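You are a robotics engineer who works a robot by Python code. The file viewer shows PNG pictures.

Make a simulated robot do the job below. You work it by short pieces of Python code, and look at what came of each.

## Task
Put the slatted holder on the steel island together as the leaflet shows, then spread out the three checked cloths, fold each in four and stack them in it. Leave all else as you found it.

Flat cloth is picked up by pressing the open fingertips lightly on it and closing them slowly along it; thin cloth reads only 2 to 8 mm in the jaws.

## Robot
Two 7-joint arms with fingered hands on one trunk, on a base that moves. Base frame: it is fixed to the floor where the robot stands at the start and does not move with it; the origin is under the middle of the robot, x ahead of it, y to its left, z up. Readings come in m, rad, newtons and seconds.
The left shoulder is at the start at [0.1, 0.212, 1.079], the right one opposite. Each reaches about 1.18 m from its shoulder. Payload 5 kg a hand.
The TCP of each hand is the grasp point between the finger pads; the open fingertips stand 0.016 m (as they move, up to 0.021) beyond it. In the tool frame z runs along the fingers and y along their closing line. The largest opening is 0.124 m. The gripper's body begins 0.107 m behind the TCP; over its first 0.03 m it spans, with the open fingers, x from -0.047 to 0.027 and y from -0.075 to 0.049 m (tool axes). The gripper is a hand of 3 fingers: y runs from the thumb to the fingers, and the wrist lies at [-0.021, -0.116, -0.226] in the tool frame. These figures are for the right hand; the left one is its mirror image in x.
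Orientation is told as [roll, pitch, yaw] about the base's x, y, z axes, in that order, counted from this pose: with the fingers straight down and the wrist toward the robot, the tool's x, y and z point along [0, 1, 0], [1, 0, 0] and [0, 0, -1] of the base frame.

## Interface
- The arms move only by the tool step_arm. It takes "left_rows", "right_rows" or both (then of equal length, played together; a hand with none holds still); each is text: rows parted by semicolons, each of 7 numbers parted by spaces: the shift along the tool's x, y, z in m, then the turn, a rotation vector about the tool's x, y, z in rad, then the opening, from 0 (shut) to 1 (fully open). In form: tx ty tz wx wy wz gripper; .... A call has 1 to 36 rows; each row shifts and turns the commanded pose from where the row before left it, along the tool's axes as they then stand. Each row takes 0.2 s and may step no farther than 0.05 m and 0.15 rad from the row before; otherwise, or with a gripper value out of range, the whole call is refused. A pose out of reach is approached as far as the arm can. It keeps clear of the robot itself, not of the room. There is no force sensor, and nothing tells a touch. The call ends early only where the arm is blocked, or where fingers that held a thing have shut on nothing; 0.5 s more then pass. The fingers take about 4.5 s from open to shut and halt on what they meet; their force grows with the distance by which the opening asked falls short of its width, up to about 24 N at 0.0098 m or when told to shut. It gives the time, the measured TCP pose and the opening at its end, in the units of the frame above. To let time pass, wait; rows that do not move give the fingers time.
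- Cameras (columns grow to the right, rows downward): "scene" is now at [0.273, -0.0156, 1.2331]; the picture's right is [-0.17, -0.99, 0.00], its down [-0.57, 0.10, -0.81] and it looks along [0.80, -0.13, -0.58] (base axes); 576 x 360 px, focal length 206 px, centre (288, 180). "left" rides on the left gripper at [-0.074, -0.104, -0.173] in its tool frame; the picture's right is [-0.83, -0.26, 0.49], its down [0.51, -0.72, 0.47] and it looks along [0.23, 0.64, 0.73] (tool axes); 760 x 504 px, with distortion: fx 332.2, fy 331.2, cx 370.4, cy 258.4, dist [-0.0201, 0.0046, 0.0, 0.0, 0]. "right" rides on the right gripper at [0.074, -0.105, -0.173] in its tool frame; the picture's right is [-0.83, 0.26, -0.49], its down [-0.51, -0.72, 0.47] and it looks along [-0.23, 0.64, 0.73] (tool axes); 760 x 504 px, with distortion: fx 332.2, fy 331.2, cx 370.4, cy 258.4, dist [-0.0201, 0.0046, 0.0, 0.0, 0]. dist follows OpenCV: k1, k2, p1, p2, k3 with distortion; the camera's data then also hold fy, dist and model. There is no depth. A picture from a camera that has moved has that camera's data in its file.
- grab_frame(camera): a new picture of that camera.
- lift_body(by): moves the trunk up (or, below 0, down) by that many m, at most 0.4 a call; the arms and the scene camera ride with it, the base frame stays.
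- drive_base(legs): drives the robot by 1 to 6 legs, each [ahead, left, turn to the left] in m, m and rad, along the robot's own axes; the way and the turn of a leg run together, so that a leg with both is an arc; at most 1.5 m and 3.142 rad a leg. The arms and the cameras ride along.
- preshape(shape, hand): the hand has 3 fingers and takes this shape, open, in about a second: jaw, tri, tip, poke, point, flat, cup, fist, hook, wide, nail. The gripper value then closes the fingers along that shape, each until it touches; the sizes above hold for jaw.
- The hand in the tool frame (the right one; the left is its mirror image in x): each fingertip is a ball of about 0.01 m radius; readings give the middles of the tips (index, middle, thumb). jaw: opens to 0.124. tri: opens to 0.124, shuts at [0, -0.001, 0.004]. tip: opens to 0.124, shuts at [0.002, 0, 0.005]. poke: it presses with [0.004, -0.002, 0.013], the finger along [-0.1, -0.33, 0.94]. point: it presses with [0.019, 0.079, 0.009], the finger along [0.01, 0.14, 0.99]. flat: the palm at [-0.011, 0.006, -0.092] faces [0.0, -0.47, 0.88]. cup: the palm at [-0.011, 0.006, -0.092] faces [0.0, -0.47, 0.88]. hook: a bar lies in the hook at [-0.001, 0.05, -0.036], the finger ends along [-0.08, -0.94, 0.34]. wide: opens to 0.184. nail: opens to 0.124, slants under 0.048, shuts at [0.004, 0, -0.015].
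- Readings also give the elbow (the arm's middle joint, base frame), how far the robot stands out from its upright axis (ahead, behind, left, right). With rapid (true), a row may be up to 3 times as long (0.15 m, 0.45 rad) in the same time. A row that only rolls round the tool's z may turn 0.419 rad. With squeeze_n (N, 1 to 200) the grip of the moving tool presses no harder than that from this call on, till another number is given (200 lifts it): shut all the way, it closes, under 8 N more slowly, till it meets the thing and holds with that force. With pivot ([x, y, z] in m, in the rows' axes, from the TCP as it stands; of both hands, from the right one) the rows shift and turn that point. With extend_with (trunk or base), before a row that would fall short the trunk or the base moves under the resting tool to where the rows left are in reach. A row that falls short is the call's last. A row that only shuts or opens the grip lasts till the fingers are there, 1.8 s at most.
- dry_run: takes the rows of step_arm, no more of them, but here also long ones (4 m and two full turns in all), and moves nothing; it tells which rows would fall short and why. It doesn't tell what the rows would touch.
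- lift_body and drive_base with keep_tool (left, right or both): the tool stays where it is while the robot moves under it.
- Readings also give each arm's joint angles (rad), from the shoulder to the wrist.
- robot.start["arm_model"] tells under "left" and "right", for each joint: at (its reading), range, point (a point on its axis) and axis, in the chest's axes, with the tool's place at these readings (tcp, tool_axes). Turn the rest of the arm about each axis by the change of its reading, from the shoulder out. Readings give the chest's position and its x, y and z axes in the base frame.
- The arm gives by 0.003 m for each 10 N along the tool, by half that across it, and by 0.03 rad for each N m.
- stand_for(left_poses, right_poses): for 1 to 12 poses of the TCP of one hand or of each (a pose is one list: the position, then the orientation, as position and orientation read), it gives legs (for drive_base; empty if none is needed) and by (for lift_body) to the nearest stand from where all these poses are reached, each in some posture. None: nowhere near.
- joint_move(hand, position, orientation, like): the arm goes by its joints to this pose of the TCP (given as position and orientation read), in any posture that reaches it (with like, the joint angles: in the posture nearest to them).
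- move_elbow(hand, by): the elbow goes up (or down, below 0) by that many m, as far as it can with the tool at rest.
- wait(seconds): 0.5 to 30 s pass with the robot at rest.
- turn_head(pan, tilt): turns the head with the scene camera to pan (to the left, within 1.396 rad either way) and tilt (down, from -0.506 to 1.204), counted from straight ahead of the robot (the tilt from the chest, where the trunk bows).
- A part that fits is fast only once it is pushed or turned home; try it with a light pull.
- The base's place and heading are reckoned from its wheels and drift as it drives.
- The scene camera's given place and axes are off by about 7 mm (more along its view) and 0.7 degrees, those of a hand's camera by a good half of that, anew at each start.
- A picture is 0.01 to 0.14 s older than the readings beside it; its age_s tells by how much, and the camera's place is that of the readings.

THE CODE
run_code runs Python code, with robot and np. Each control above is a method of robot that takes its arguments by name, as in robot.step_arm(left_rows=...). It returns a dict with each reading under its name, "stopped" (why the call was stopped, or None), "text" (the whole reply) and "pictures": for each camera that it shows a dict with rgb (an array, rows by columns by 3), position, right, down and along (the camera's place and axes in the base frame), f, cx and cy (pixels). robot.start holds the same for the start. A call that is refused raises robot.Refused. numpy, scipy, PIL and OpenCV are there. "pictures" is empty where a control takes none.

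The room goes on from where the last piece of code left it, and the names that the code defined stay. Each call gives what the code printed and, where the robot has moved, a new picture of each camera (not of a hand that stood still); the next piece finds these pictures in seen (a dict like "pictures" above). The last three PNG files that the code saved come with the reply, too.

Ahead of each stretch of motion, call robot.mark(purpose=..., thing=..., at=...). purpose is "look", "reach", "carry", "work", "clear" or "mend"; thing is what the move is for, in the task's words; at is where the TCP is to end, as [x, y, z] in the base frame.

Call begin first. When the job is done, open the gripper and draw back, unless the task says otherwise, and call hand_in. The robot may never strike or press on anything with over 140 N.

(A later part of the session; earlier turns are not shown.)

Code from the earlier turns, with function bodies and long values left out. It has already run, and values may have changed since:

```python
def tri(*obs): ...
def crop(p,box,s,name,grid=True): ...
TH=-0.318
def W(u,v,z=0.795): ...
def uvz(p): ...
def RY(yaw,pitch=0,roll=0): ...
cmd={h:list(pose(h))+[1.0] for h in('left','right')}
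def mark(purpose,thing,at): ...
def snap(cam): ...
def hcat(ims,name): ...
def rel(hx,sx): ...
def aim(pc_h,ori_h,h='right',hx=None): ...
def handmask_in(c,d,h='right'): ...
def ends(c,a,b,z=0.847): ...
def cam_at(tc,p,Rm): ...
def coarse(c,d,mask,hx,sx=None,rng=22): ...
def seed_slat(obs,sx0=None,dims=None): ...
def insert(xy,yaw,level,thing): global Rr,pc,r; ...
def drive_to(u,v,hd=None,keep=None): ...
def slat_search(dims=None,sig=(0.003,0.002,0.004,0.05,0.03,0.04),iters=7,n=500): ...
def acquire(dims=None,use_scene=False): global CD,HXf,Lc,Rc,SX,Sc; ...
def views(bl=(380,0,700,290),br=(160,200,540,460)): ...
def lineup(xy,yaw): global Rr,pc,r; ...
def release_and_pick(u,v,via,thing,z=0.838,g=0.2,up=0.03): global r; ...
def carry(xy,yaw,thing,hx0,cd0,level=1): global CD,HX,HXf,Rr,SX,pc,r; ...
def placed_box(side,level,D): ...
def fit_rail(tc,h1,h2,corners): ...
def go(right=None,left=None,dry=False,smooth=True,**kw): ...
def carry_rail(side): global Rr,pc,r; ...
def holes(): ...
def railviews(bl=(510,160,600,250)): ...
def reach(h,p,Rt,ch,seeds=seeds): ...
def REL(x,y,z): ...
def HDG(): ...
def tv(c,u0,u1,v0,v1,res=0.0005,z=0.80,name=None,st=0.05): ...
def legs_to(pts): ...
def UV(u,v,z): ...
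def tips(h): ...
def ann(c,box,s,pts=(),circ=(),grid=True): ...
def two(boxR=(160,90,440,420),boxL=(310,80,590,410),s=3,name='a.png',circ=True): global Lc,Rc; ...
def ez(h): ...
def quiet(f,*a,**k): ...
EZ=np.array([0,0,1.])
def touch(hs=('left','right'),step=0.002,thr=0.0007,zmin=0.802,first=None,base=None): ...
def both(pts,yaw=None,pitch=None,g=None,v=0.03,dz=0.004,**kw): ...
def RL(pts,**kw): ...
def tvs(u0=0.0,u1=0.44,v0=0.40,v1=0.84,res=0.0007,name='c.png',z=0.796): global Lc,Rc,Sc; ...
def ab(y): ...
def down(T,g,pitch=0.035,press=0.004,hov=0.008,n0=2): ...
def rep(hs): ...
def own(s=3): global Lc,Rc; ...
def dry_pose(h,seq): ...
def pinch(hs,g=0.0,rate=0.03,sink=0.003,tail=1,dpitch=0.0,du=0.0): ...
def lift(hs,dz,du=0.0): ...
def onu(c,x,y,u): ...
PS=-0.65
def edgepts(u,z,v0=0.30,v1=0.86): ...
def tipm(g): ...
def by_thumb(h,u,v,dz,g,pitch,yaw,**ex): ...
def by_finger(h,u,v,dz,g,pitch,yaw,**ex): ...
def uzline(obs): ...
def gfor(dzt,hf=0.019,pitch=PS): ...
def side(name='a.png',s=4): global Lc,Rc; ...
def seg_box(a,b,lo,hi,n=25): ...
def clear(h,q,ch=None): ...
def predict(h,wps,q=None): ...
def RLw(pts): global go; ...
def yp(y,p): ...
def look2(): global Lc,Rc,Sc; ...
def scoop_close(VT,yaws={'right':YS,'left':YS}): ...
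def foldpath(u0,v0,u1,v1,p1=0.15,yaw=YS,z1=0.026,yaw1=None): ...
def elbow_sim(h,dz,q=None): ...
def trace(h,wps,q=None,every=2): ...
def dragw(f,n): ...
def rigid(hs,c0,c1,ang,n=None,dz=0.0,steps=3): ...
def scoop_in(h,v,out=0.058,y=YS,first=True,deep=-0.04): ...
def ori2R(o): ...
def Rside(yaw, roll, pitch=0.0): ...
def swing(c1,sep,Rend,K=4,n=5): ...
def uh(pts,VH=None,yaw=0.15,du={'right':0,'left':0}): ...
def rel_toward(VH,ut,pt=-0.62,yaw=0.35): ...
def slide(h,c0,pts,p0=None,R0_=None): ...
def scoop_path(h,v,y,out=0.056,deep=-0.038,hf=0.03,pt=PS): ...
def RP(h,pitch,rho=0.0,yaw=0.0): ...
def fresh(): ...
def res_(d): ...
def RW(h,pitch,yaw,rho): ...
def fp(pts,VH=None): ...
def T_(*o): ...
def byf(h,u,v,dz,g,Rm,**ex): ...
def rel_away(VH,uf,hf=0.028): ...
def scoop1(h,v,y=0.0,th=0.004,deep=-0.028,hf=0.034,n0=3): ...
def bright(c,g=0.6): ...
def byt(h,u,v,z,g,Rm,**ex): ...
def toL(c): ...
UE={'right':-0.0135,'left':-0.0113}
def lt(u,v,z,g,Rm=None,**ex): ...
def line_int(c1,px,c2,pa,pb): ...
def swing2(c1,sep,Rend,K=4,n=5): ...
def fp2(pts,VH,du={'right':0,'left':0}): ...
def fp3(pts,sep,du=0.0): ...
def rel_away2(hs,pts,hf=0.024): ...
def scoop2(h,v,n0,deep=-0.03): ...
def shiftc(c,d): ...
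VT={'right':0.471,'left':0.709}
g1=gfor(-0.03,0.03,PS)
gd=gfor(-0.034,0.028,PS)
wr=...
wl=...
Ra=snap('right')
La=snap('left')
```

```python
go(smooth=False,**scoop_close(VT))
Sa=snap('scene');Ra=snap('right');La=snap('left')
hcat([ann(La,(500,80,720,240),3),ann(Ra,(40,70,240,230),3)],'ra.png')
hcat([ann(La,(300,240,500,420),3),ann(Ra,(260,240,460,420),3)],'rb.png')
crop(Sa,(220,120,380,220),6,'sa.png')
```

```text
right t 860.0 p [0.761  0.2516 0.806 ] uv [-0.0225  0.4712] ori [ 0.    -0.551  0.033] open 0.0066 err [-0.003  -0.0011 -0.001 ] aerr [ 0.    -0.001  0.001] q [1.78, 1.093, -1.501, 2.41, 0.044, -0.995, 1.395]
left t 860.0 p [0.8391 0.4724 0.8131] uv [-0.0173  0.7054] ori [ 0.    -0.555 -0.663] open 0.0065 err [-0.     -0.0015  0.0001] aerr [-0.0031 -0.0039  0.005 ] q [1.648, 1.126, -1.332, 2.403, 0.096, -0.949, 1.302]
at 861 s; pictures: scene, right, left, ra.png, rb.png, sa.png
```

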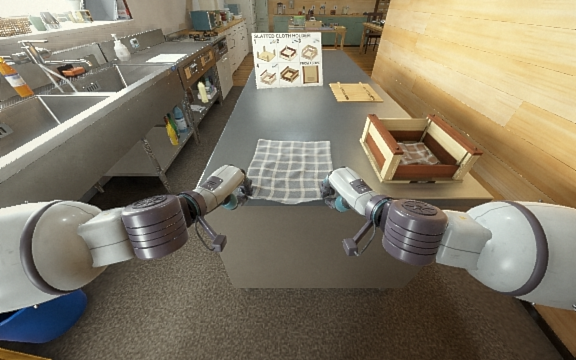

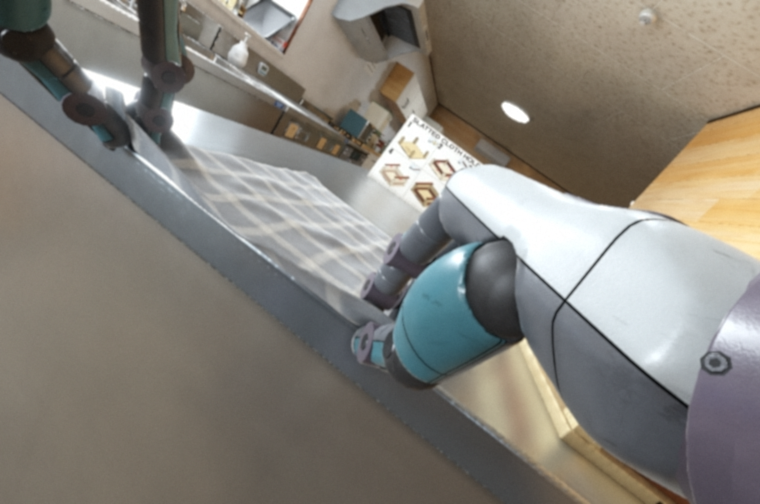

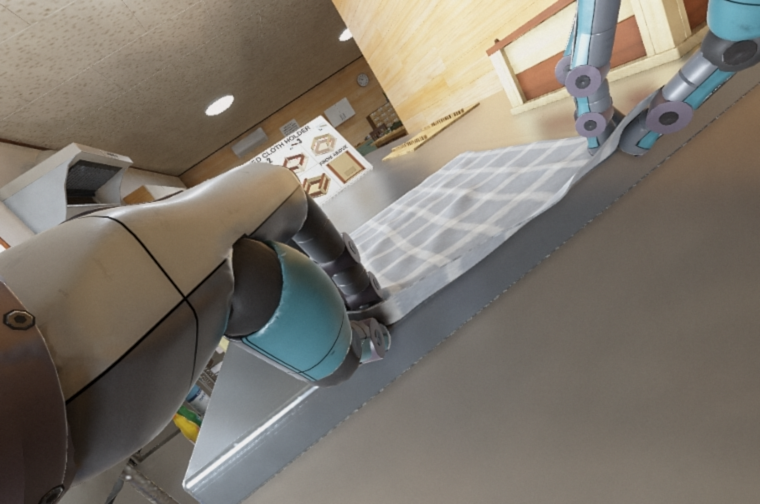

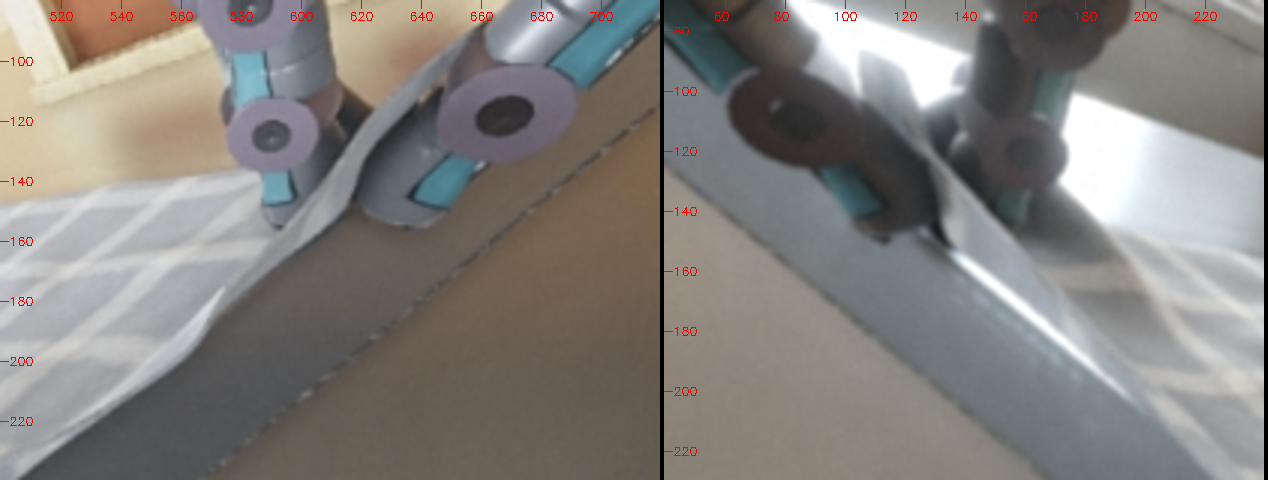

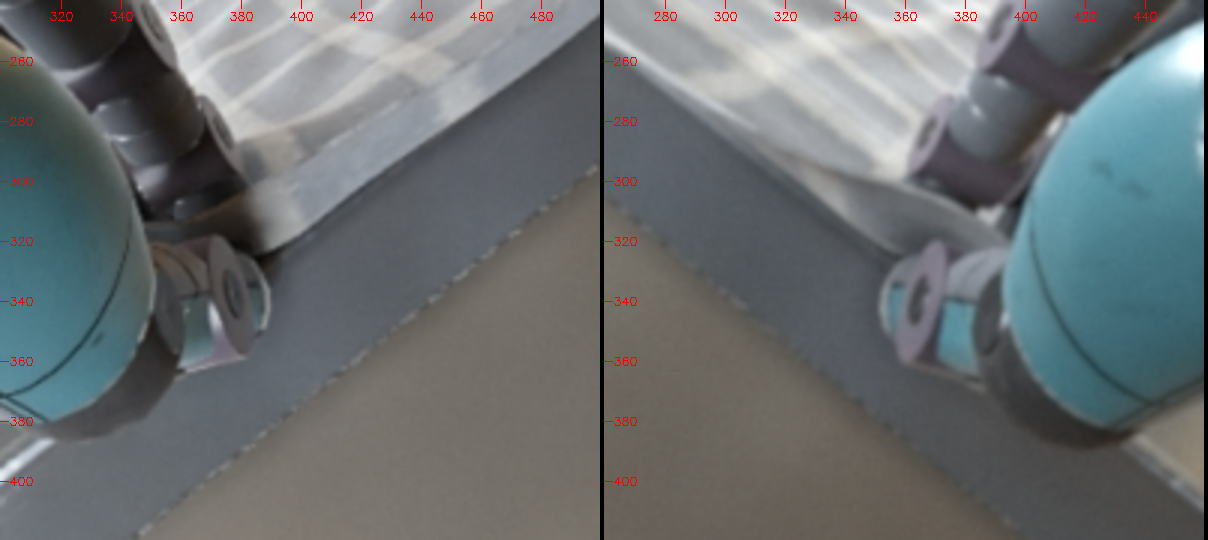

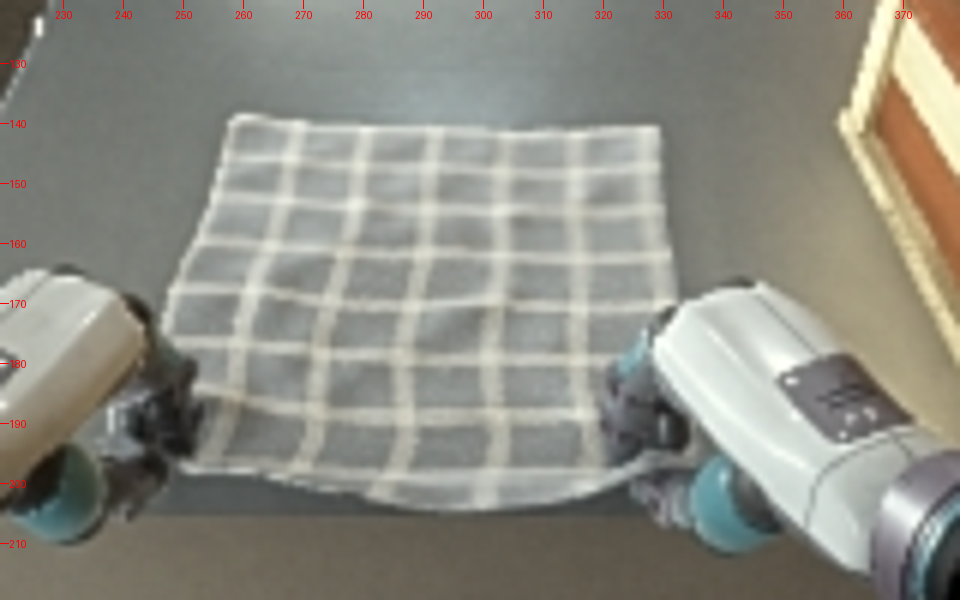

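```python
mark('work','fold the grey checked cloth in half',W(0.255,0.455,0.835))
w=fp3([(-0.014,0.592,.04,-0.5,.3,.02,0,4),(.015,0.590,.10,-.35,.2,.08,0,4),(.066,0.586,.15,-.05,.12,.13,0,5),(.125,0.581,.115,.25,.05,.15,0,5),(.195,0.575,.075,.48,-.3,.28,0,6)],0.234)
r_=go(dry=True,**w)
if 'every row' in r_['text']:
    go(**w)
    Sa=snap('scene');Ra=snap('right');La=snap('left')
    hcat([tv(La,-0.03,0.37,0.36,0.80,0.0009,z=0.803),tv(Ra,-0.03,0.37,0.36,0.80,0.0009,z=0.797)],'ra.png')
    crop(Sa,(220,100,380,210),6,'sa.png')
```

```text
24 every row is in reach
right t 866.5 p [0.9565 0.1662 0.8681] uv [0.1899 0.4512] ori [ 0.281  0.485 -0.614] open 0.0 err [-0.003   0.     -0.0016] aerr [0.0036 0.0036 0.0035] q [2.121, 0.649, -1.372, 1.391, 1.442, -1.419, 1.182]
left t 866.5 p [1.0354 0.391  0.8762] uv [0.1946 0.6894] ori [-0.285  0.478 -0.021] open 0.0016 err [-0.0012 -0.0023  0.0002] aerr [-0.0045 -0.0019 -0.0007] q [2.047, 0.595, -1.23, 1.375, 1.349, -1.499, 1.182]
at 867 s; pictures: scene, right, left, ra.png, sa.png
```

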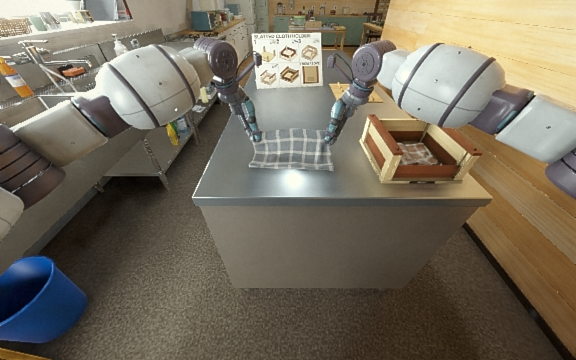

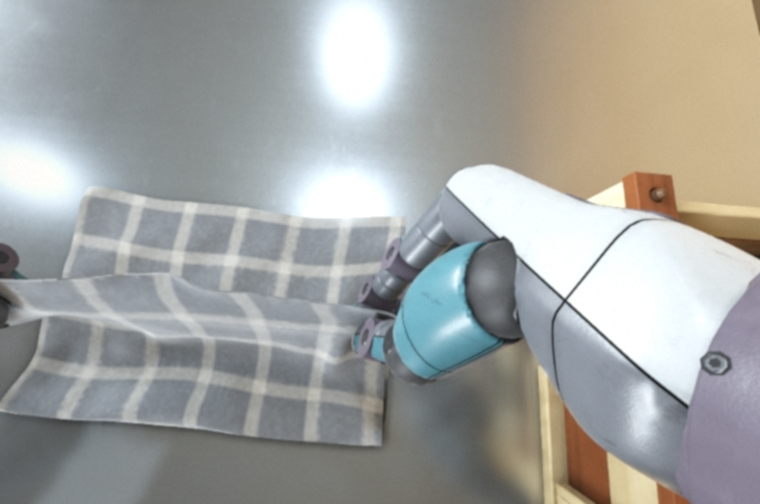

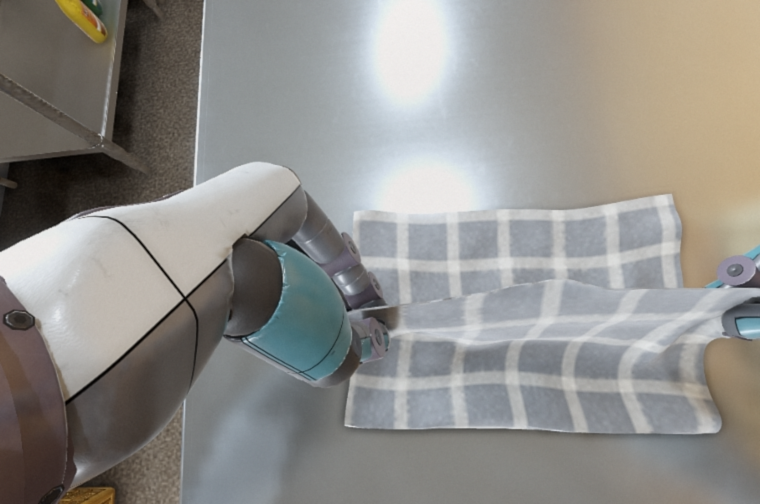

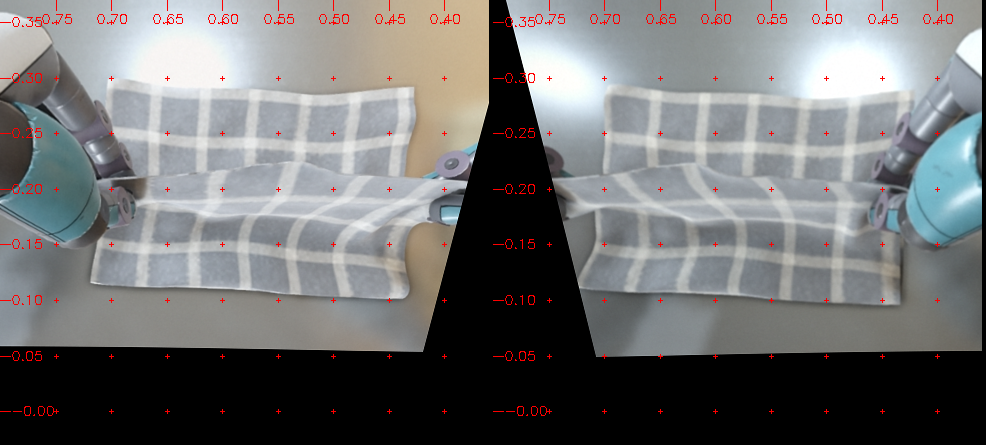

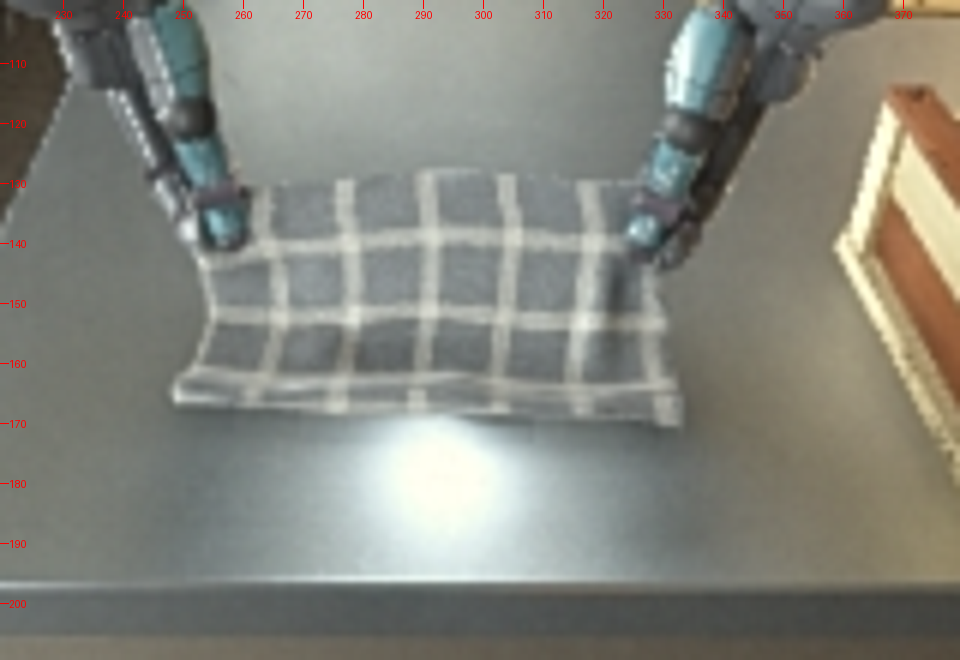

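```python
w=fp3([(0.23,0.570,.052,.64,-.38,.24,0.005,3),(0.257,0.5675,.034,.78,-.45,.2,0.008,4)],0.234)
r_=go(dry=True,**w)
if 'every row' in r_['text']:
    go(**w)
    Sa=snap('scene');Ra=snap('right');La=snap('left')
    hcat([tv(La,0.07,0.35,0.38,0.76,0.0007,z=0.806),tv(Ra,0.07,0.35,0.38,0.76,0.0007,z=0.80)],'ra.png')
    crop(Sa,(230,110,350,180),8,'sa.png')
```

```text
7 every row is in reach
right t 868.4 p [1.0104 0.1415 0.8266] uv [0.2489 0.4446] ori [ 0.205  0.787 -0.762] open 0.0 err [-0.0019  0.0005 -0.0021] aerr [0.0074 0.0026 0.0025] q [2.115, 0.398, -1.379, 0.808, 1.606, -1.587, 0.986]
left t 868.4 p [1.0964 0.3634 0.835 ] uv [0.2612 0.6823] ori [-0.2    0.78   0.132] open 0.0016 err [-0.0005 -0.0021 -0.    ] aerr [-0.  0.  0.] q [2.087, 0.305, -1.241, 0.721, 1.473, -1.637, 0.977]
at 868 s; pictures: scene, right, left, ra.png, sa.png
```

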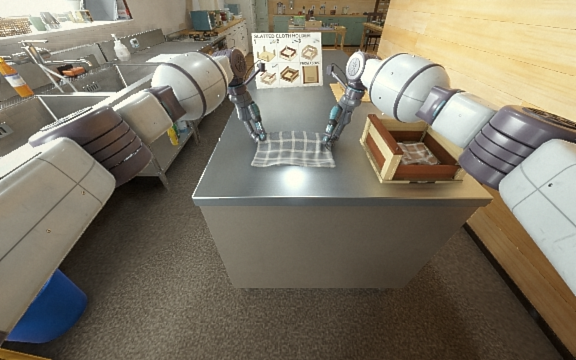

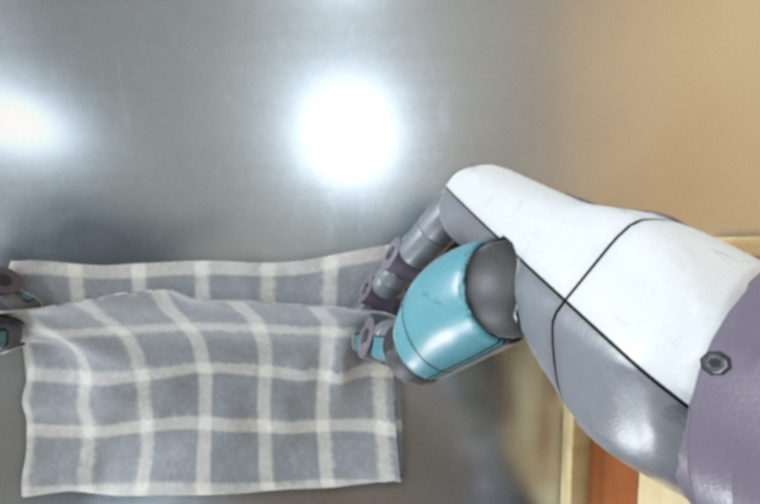

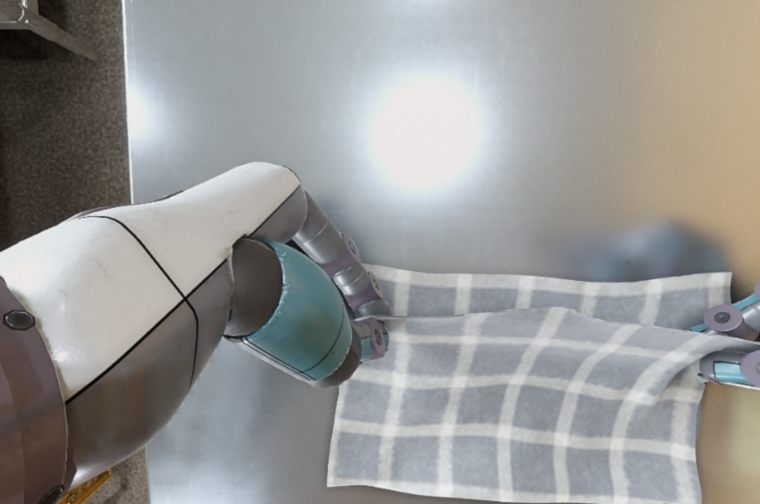

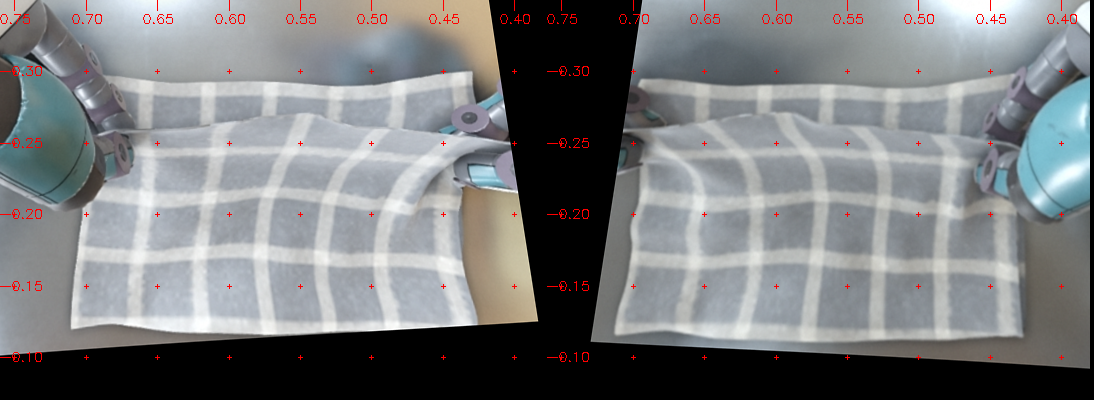

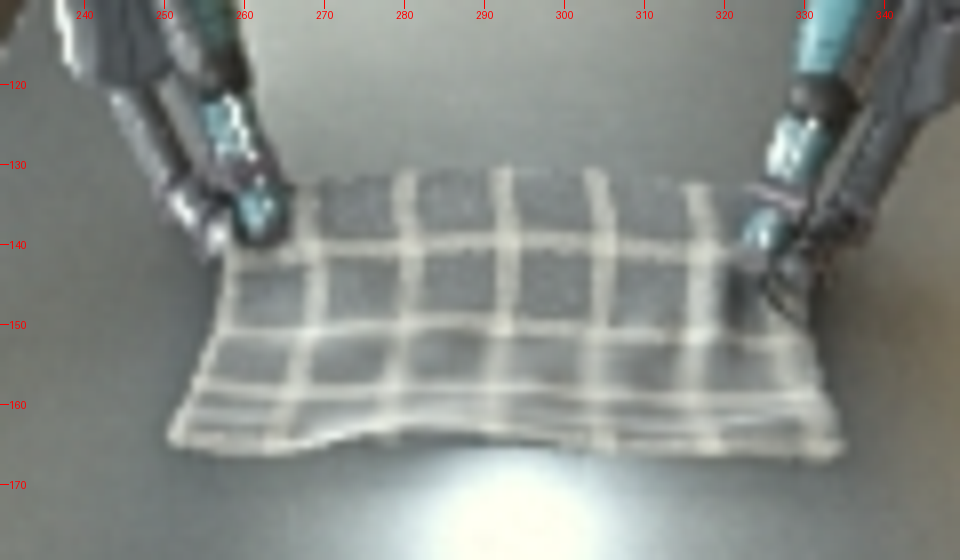

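```python
mark('clear','grey checked cloth, first fold',W(0.33,0.43,0.88))
go(smooth=False,**rel_away2(VT,[(0.02,0.005,0.029,0.24,0.66,-0.28,0.2,3),(0.06,0.014,0.03,0.3,0.45,-0.2,0.18,4),(0.075,0.02,0.075,0.45,0.22,-0.1,0.18,4)]))
Sa=snap('scene');Ra=snap('right');La=snap('left')
hcat([tv(La,0.07,0.35,0.38,0.76,0.0007,z=0.806),tv(Ra,0.07,0.35,0.38,0.76,0.0007,z=0.80)],'ra.png')
crop(Sa,(230,110,350,180),8,'sa.png')
```

```text
right t 871.7 p [1.0439 0.1096 0.881 ] uv [0.2907 0.4248] ori [ 0.182  0.216 -0.417] open 0.0526 err [-0.0037 -0.0008 -0.002 ] aerr [ 0.0002 -0.0044  0.0006] q [2.185, 0.546, -1.438, 1.155, 1.333, -1.248, 0.803]
left t 871.7 p [1.1432 0.3678 0.8899] uv [0.3042 0.7011] ori [-0.183  0.216 -0.216] open 0.0547 err [-0.0003 -0.0013  0.0009] aerr [-0.0037 -0.0033  0.0026] q [2.129, 0.459, -1.297, 1.082, 1.232, -1.319, 0.782]
at 872 s; pictures: scene, right, left, ra.png, sa.png
```

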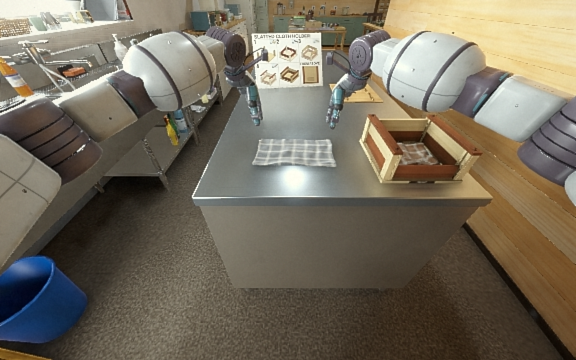

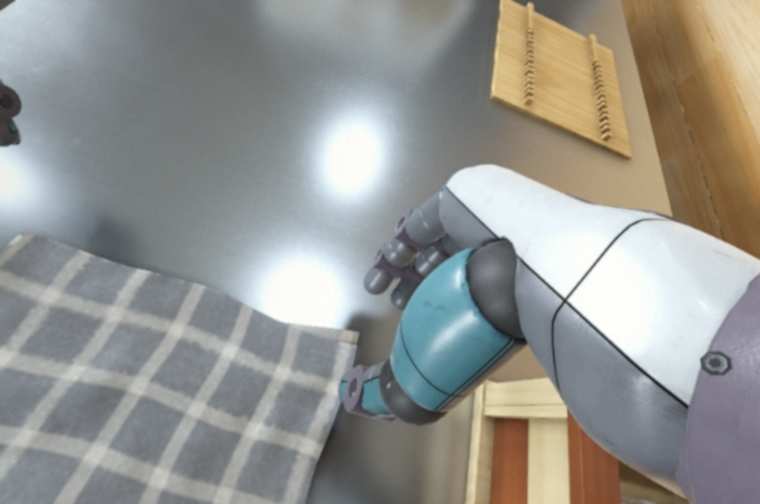

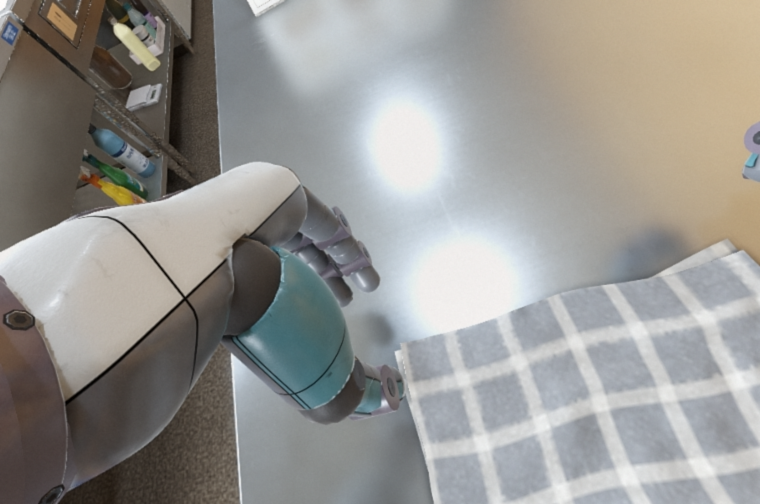

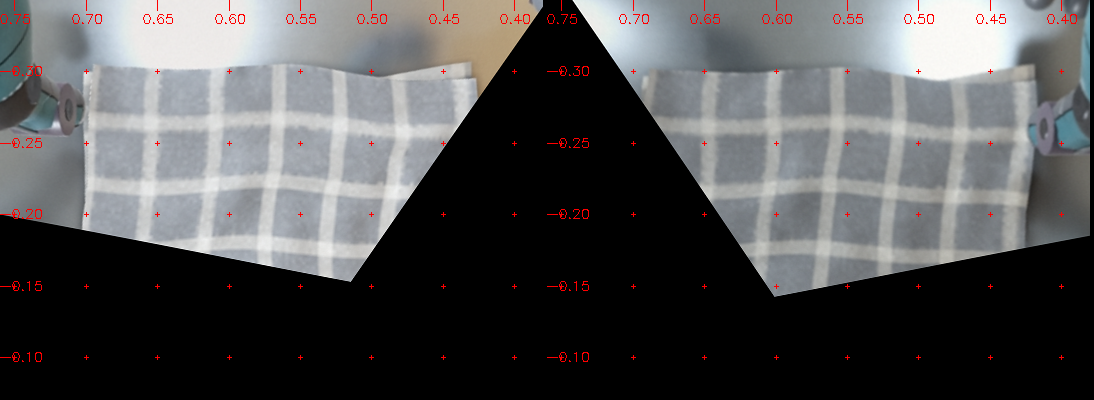

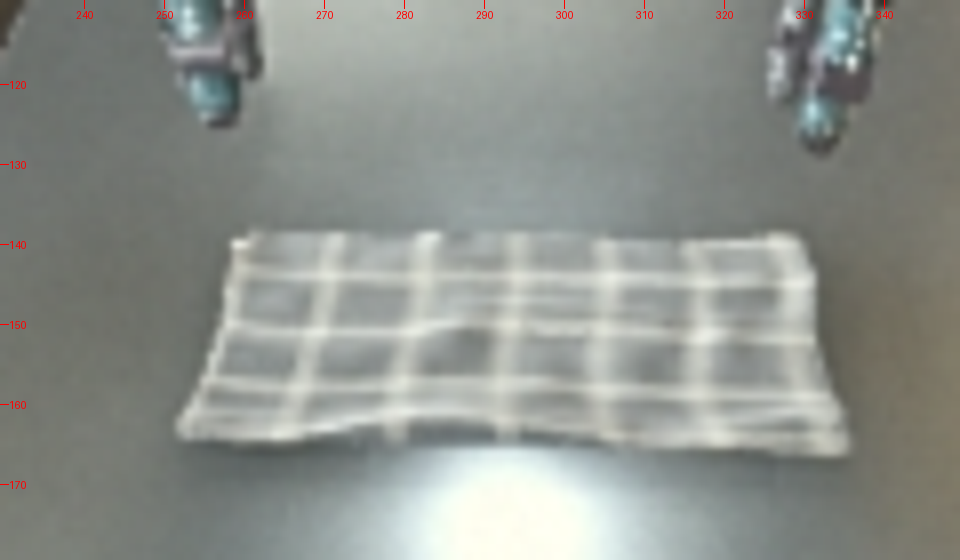

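```python
cS=(0.209,0.559)
mark('reach','grey checked cloth, folded in half',W(*cS,0.8105))
wr=[dict(p=W(0.255,0.48,0.89),R=RY(TH-0.4,0.1),g=0.7,n=5),dict(p=W(0.213,0.553,0.865),R=RY(TH-0.68,0),g=0.93,n=5),dict(p=W(*cS,0.835),g=0.95,n=3),dict(p=W(*cS,0.8105),n=4),dict(n=1)]
wl=[dict(p=W(0.22,0.79,0.93),R=RY(TH-0.2,0.0),g=0.5,n=5),dict(p=W(0.11,0.85,0.95),R=RY(TH-0.35,-0.15),g=0.55,n=5),dict(p=W(0.08,0.86,0.95),g=0.55,n=3),dict(n=5)]
r_=go(right=wr,left=wl,dry=True)
if 'every row' in r_['text']:
    go(right=wr,left=wl)
    Sa=snap('scene');Ra=snap('right');La=snap('left')
    hcat([tv(La,0.07,0.35,0.38,0.76,0.0007,z=0.806),tv(Ra,0.07,0.35,0.38,0.76,0.0007,z=0.80)],'ra.png')
```

```text
18 every row is in reach
right t 875.7 p [1.0049 0.2619 0.8126] uv [0.206  0.5572] ori [ 0.003 -0.009 -1.002] open 0.1144 err [-0.0034 -0.0007  0.0021] aerr [-0.006  -0.0074 -0.004 ] q [2.192, 0.351, -1.639, 1.454, 0.927, -1.642, 1.792]
left t 875.7 p [0.9792 0.5881 0.9497] uv [0.0796 0.8591] ori [-0.004 -0.154 -0.666] open 0.067 err [-0.0007 -0.0008 -0.0003] aerr [-0.0056 -0.0007  0.0014] q [2.054, 1.171, -1.216, 1.99, 1.234, -1.073, 0.517]
at 876 s; pictures: scene, right, left, ra.png
```

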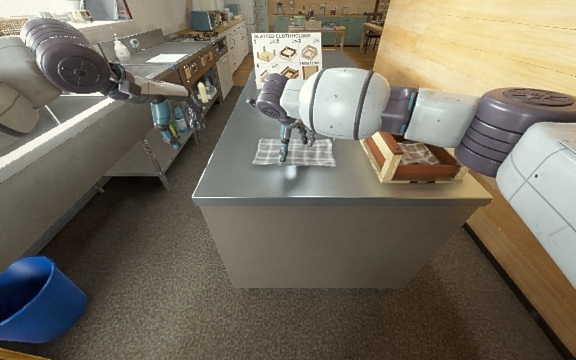

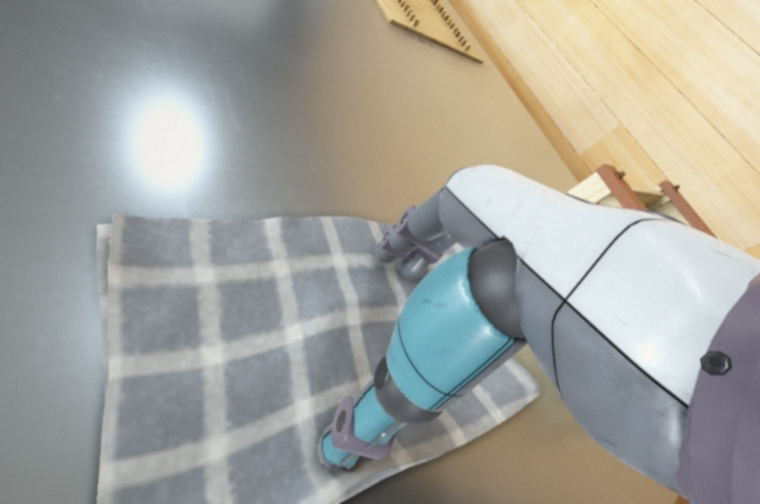

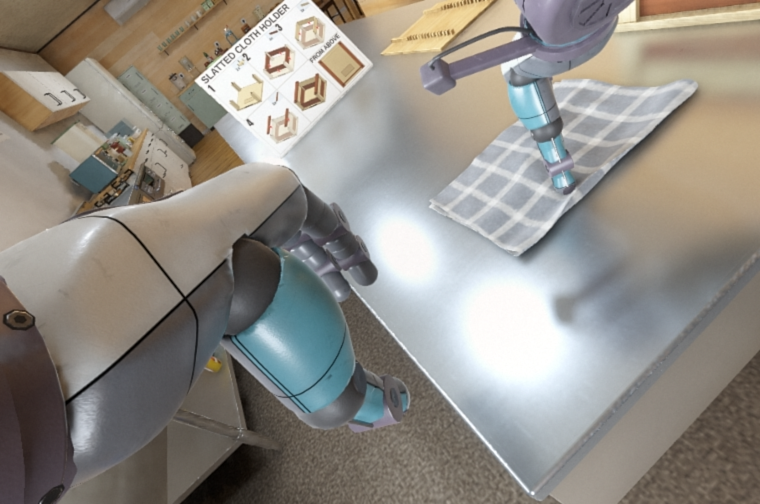

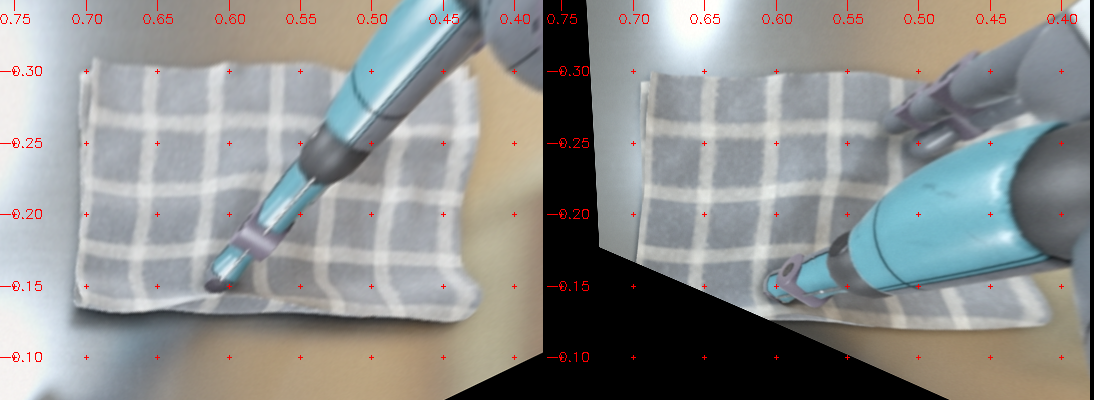

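```python
pS=cmd['right'][0].copy(); RS_=cmd['right'][1].copy()
mark('work','turn the grey checked cloth for the second fold',W(0.14,0.577,0.8105))
w=slide('right',cS,[(0.195,0.564,0.5,5),(0.175,0.570,1.1,6),(0.14,0.575,1.6,6)],pS,RS_)
r_=go(right=w,dry=True)
if 'every row' in r_['text']:
    go(right=w)
    Sa=snap('scene');Ra=snap('right');La=snap('left')
    hcat([tv(La,-0.04,0.32,0.43,0.72,0.0007,z=0.806),tv(Ra,-0.04,0.32,0.43,0.72,0.0007,z=0.80)],'ra.png')
    crop(Sa,(230,120,350,215),8,'sa.png')
```

```text
17 every row is in reach
right t 879.6 p [0.945  0.298  0.8126] uv [0.1378 0.5728] ori [-0.002 -0.01   0.599] open 0.1088 err [-0.0028 -0.0014  0.0021] aerr [ 0.004  -0.0094 -0.003 ] q [2.168, 0.634, -1.606, 1.637, 1.459, -0.864, 0.122]
at 881 s; pictures: scene, right, ra.png, sa.png
```

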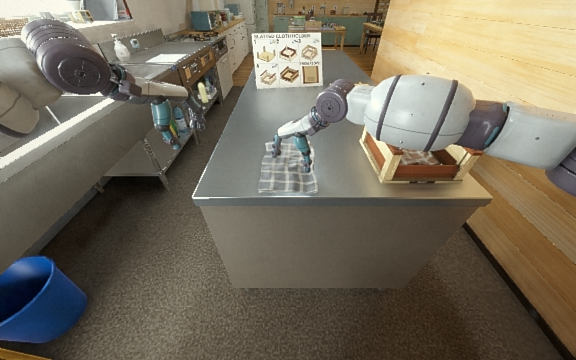

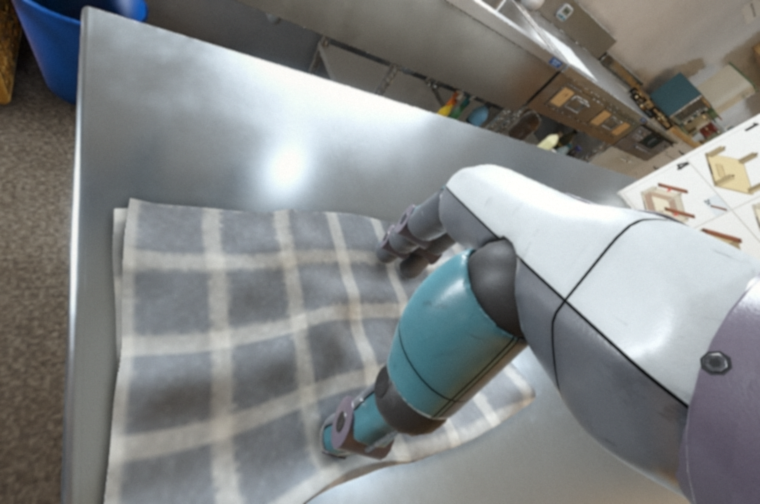

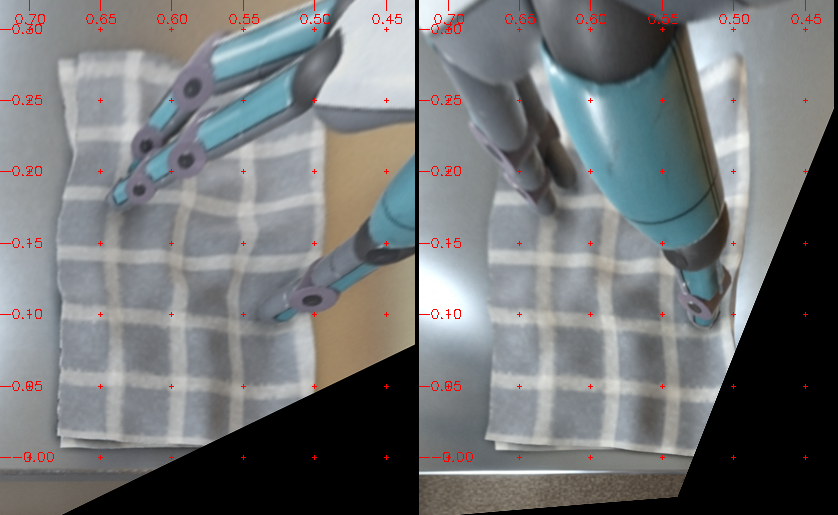

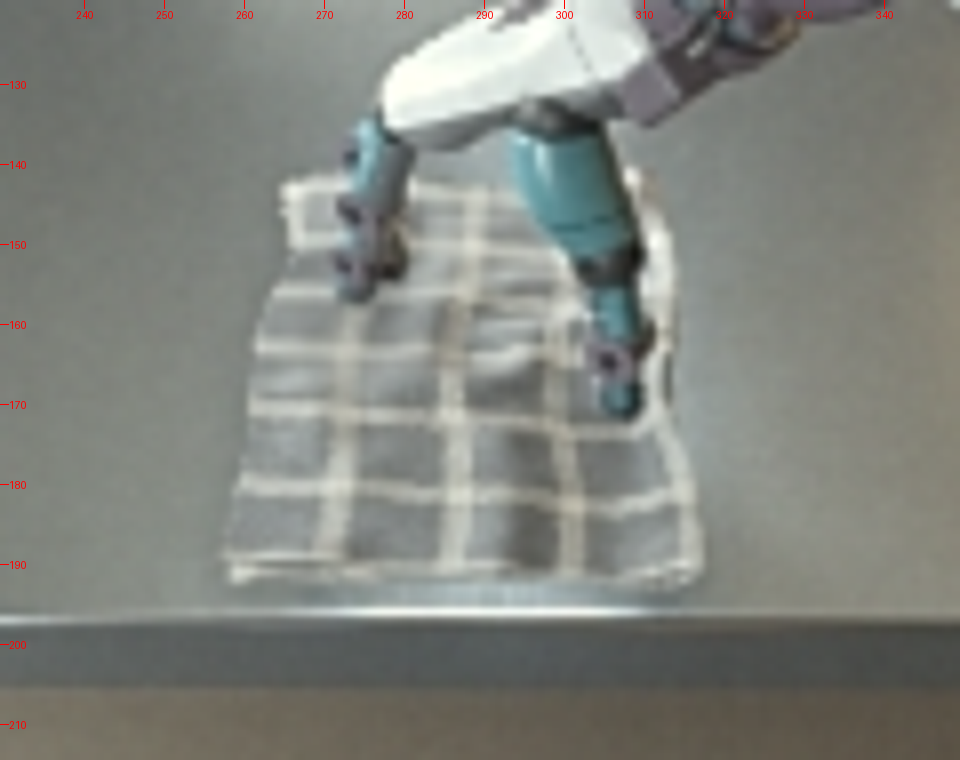

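```python
mark('work','slide the grey checked cloth to the table edge',W(0.10,0.575,0.8105))
go(right=slide('right',cS,[(0.0995,0.575,1.64,5)],pS,RS_)+[dict(n=1)])
mark('reach','near corners of the folded grey cloth',W(-0.02,0.51,0.855))
wr=[dict(p=cmd['right'][0]+0.035*EZ,g=0.92,n=3),dict(p=W(0.04,0.535,0.875),R=RY(TH+0.62,-0.15),g=0.75,n=5),dict(p=W(-0.02,0.508,0.857),R=RY(TH+0.35,-0.28),g=0.64,n=5)]
wl=[dict(p=W(0.06,0.83,0.94),n=3),dict(p=W(0.01,0.73,0.895),R=RY(TH-0.35,-0.22),g=0.6,n=5),dict(p=W(-0.018,0.66,0.863),R=RY(TH-0.35,-0.28),g=0.64,n=5)]
r_=go(right=wr,left=wl,dry=True)
if 'every row' in r_['text']:
    go(right=wr,left=wl)
    Sa=snap('scene');Ra=snap('right');La=snap('left')
    hcat([tv(La,-0.07,0.29,0.43,0.72,0.0007,z=0.806),tv(Ra,-0.07,0.29,0.43,0.72,0.0007,z=0.80)],'ra.png')
    crop(Sa,(230,120,350,215),8,'sa.png')
```

```text
right t 882.5 p [0.907  0.3119 0.8129] uv [0.0974 0.5741] ori [ 0.    -0.012  0.639] open 0.1096 err [-0.0023 -0.0002  0.0024] aerr [ 0.0072 -0.0096 -0.003 ] q [2.173, 0.679, -1.614, 1.749, 1.438, -0.86, 0.154]
13 every row is in reach
right t 886.1 p [0.7719 0.2851 0.8552] uv [-0.0226  0.5064] ori [ 0.002 -0.279  0.031] open 0.0779 err [-0.0029 -0.0007 -0.0018] aerr [ 0.0019  0.0011 -0.0004] q [2.103, 0.958, -1.559, 2.361, 0.618, -1.161, 1.253]
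left t 886.1 p [0.8242 0.4277 0.8626] uv [-0.0175  0.6582] ori [ 0.002 -0.284 -0.67 ] open 0.0781 err [-0.0001 -0.0018 -0.0004] aerr [-0.001  -0.0043 -0.0014] q [1.901, 0.953, -1.314, 2.354, 0.635, -1.222, 1.114]
at 886 s; pictures: scene, right, left, ra.png, sa.png
```

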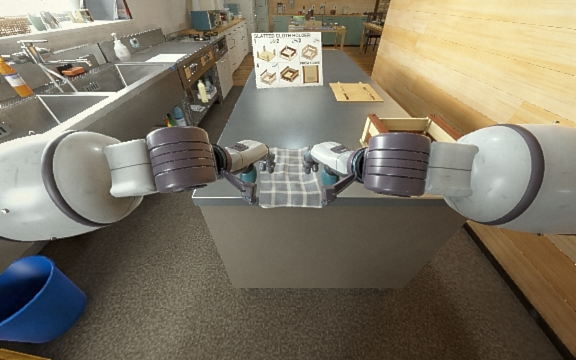

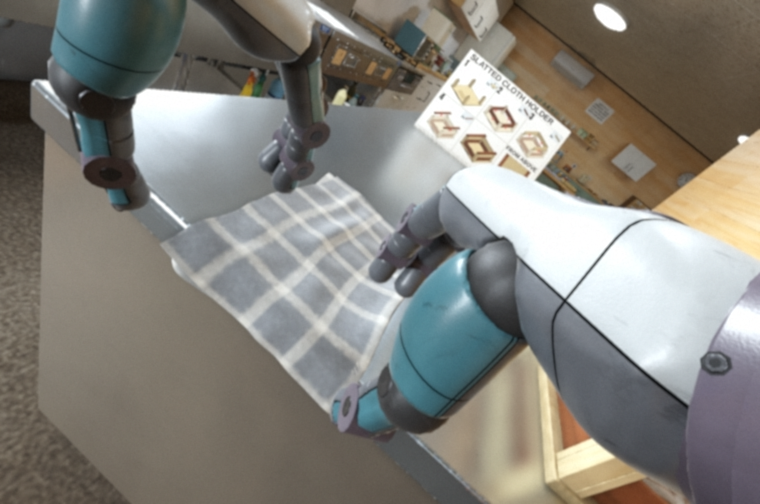

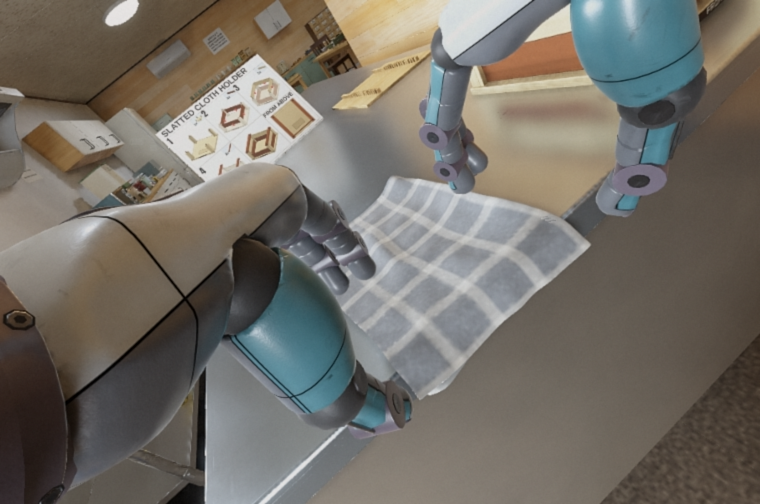

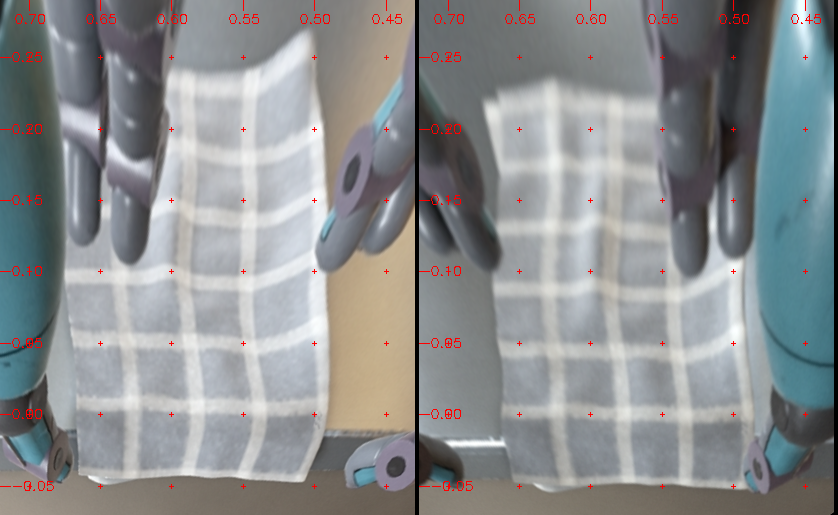

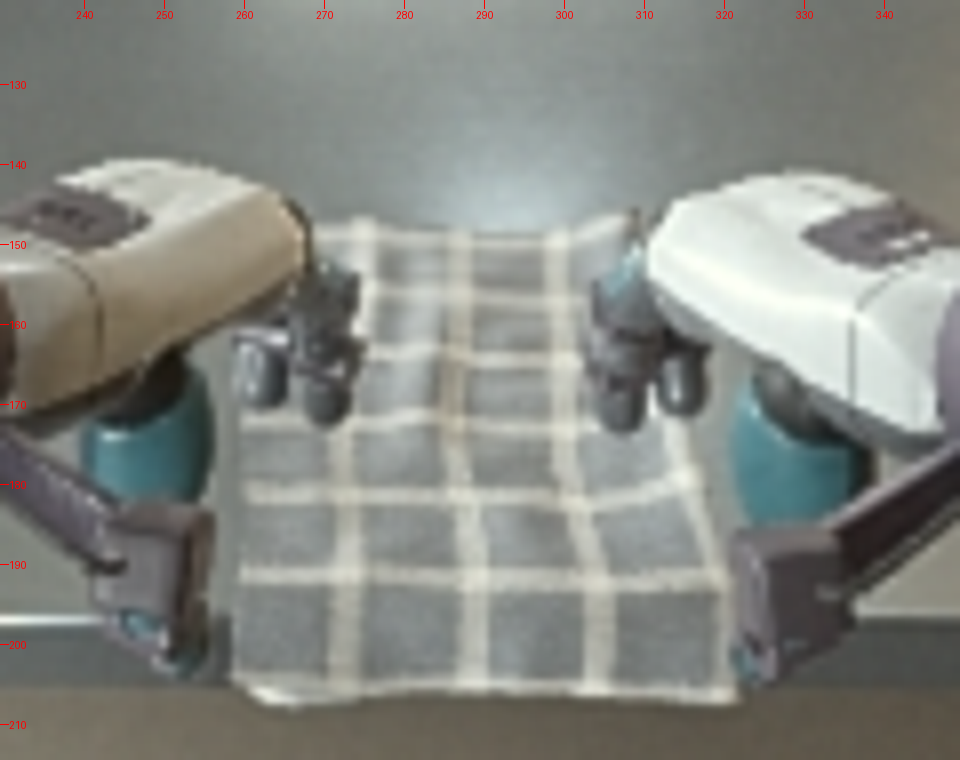

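```python
hcat([ann(La,(380,330,500,420),5),ann(Ra,(140,215,260,305),5)],'ra.png')
hcat([ann(La,(500,190,620,300),5),ann(Ra,(260,330,380,440),5)],'rb.png')
```

```text
at 886 s; pictures: ra.png, rb.png
```

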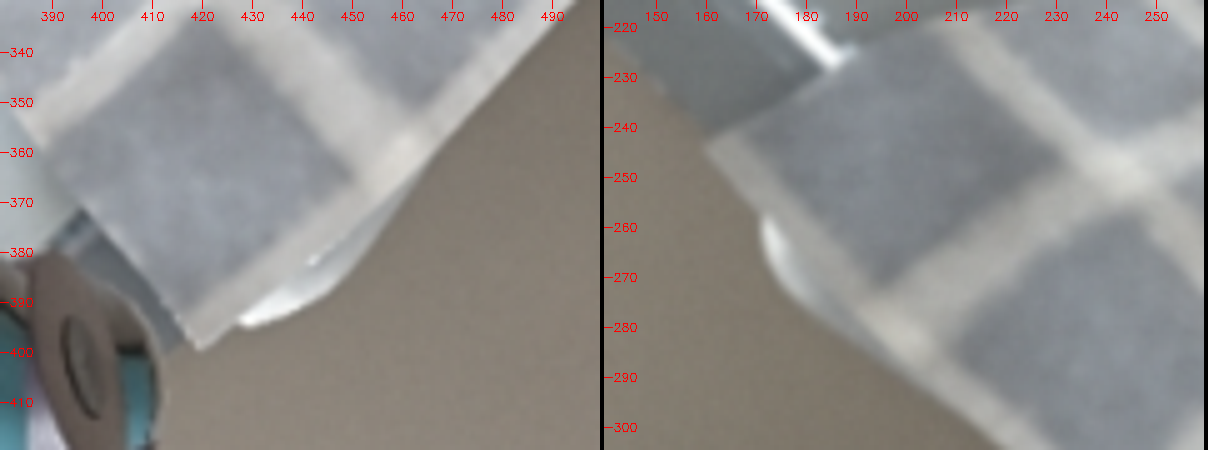

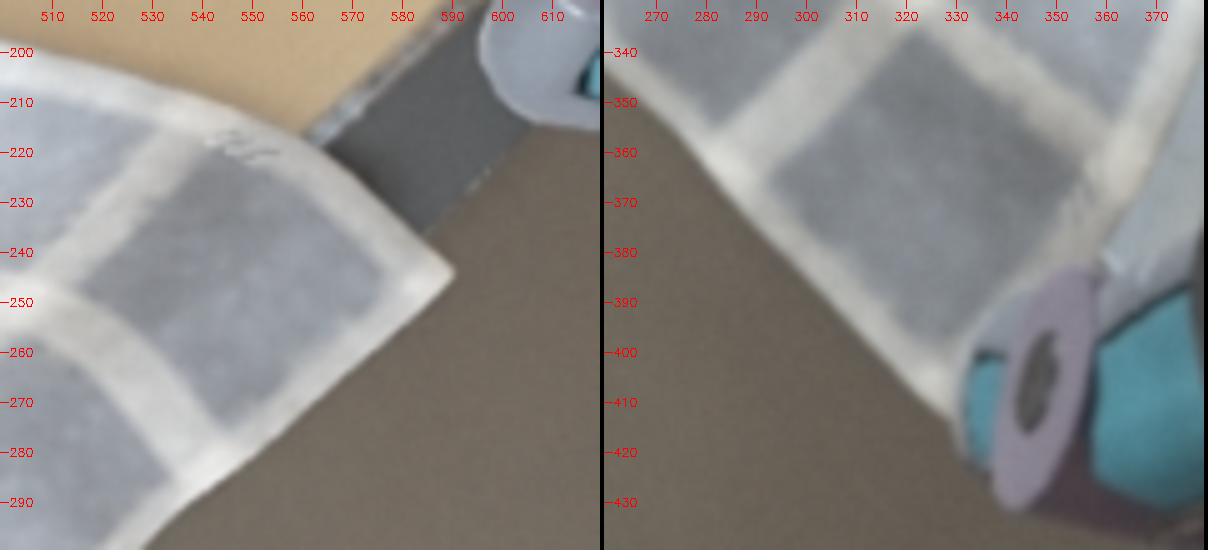

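```python
for nm,a,b in [('L top corner',(160,244),(419,399.5)),('L stripe',(198,285),(462,365)),('L bottom a',(171,260),(429,394)),('L bottom b',(176,273),(445,388)),('R stripe',(284,367),(543,285)),('R corner',(330,415),(590,244))]:
    P,e=tri((toL(Ra),*a),(La,*b)); print(nm,uvz(P),e)
```

```text
L top corner [-0.0365  0.6665  0.797 ] [0.0011, 0.0011]
L stripe [-0.0331  0.6278  0.7877] [0.0008, 0.0008]
L bottom a [-0.0283  0.66    0.7815] [0.0016, 0.0016]
L bottom b [-0.0333  0.6482  0.781 ] [0.0014, 0.0014]
R stripe [-0.027   0.5393  0.78  ] [0.0014, 0.0014]
R corner [-0.0293  0.49    0.7793] [0.0014, 0.0014]
at 886 s; pictures: none, as the robot has not moved
```

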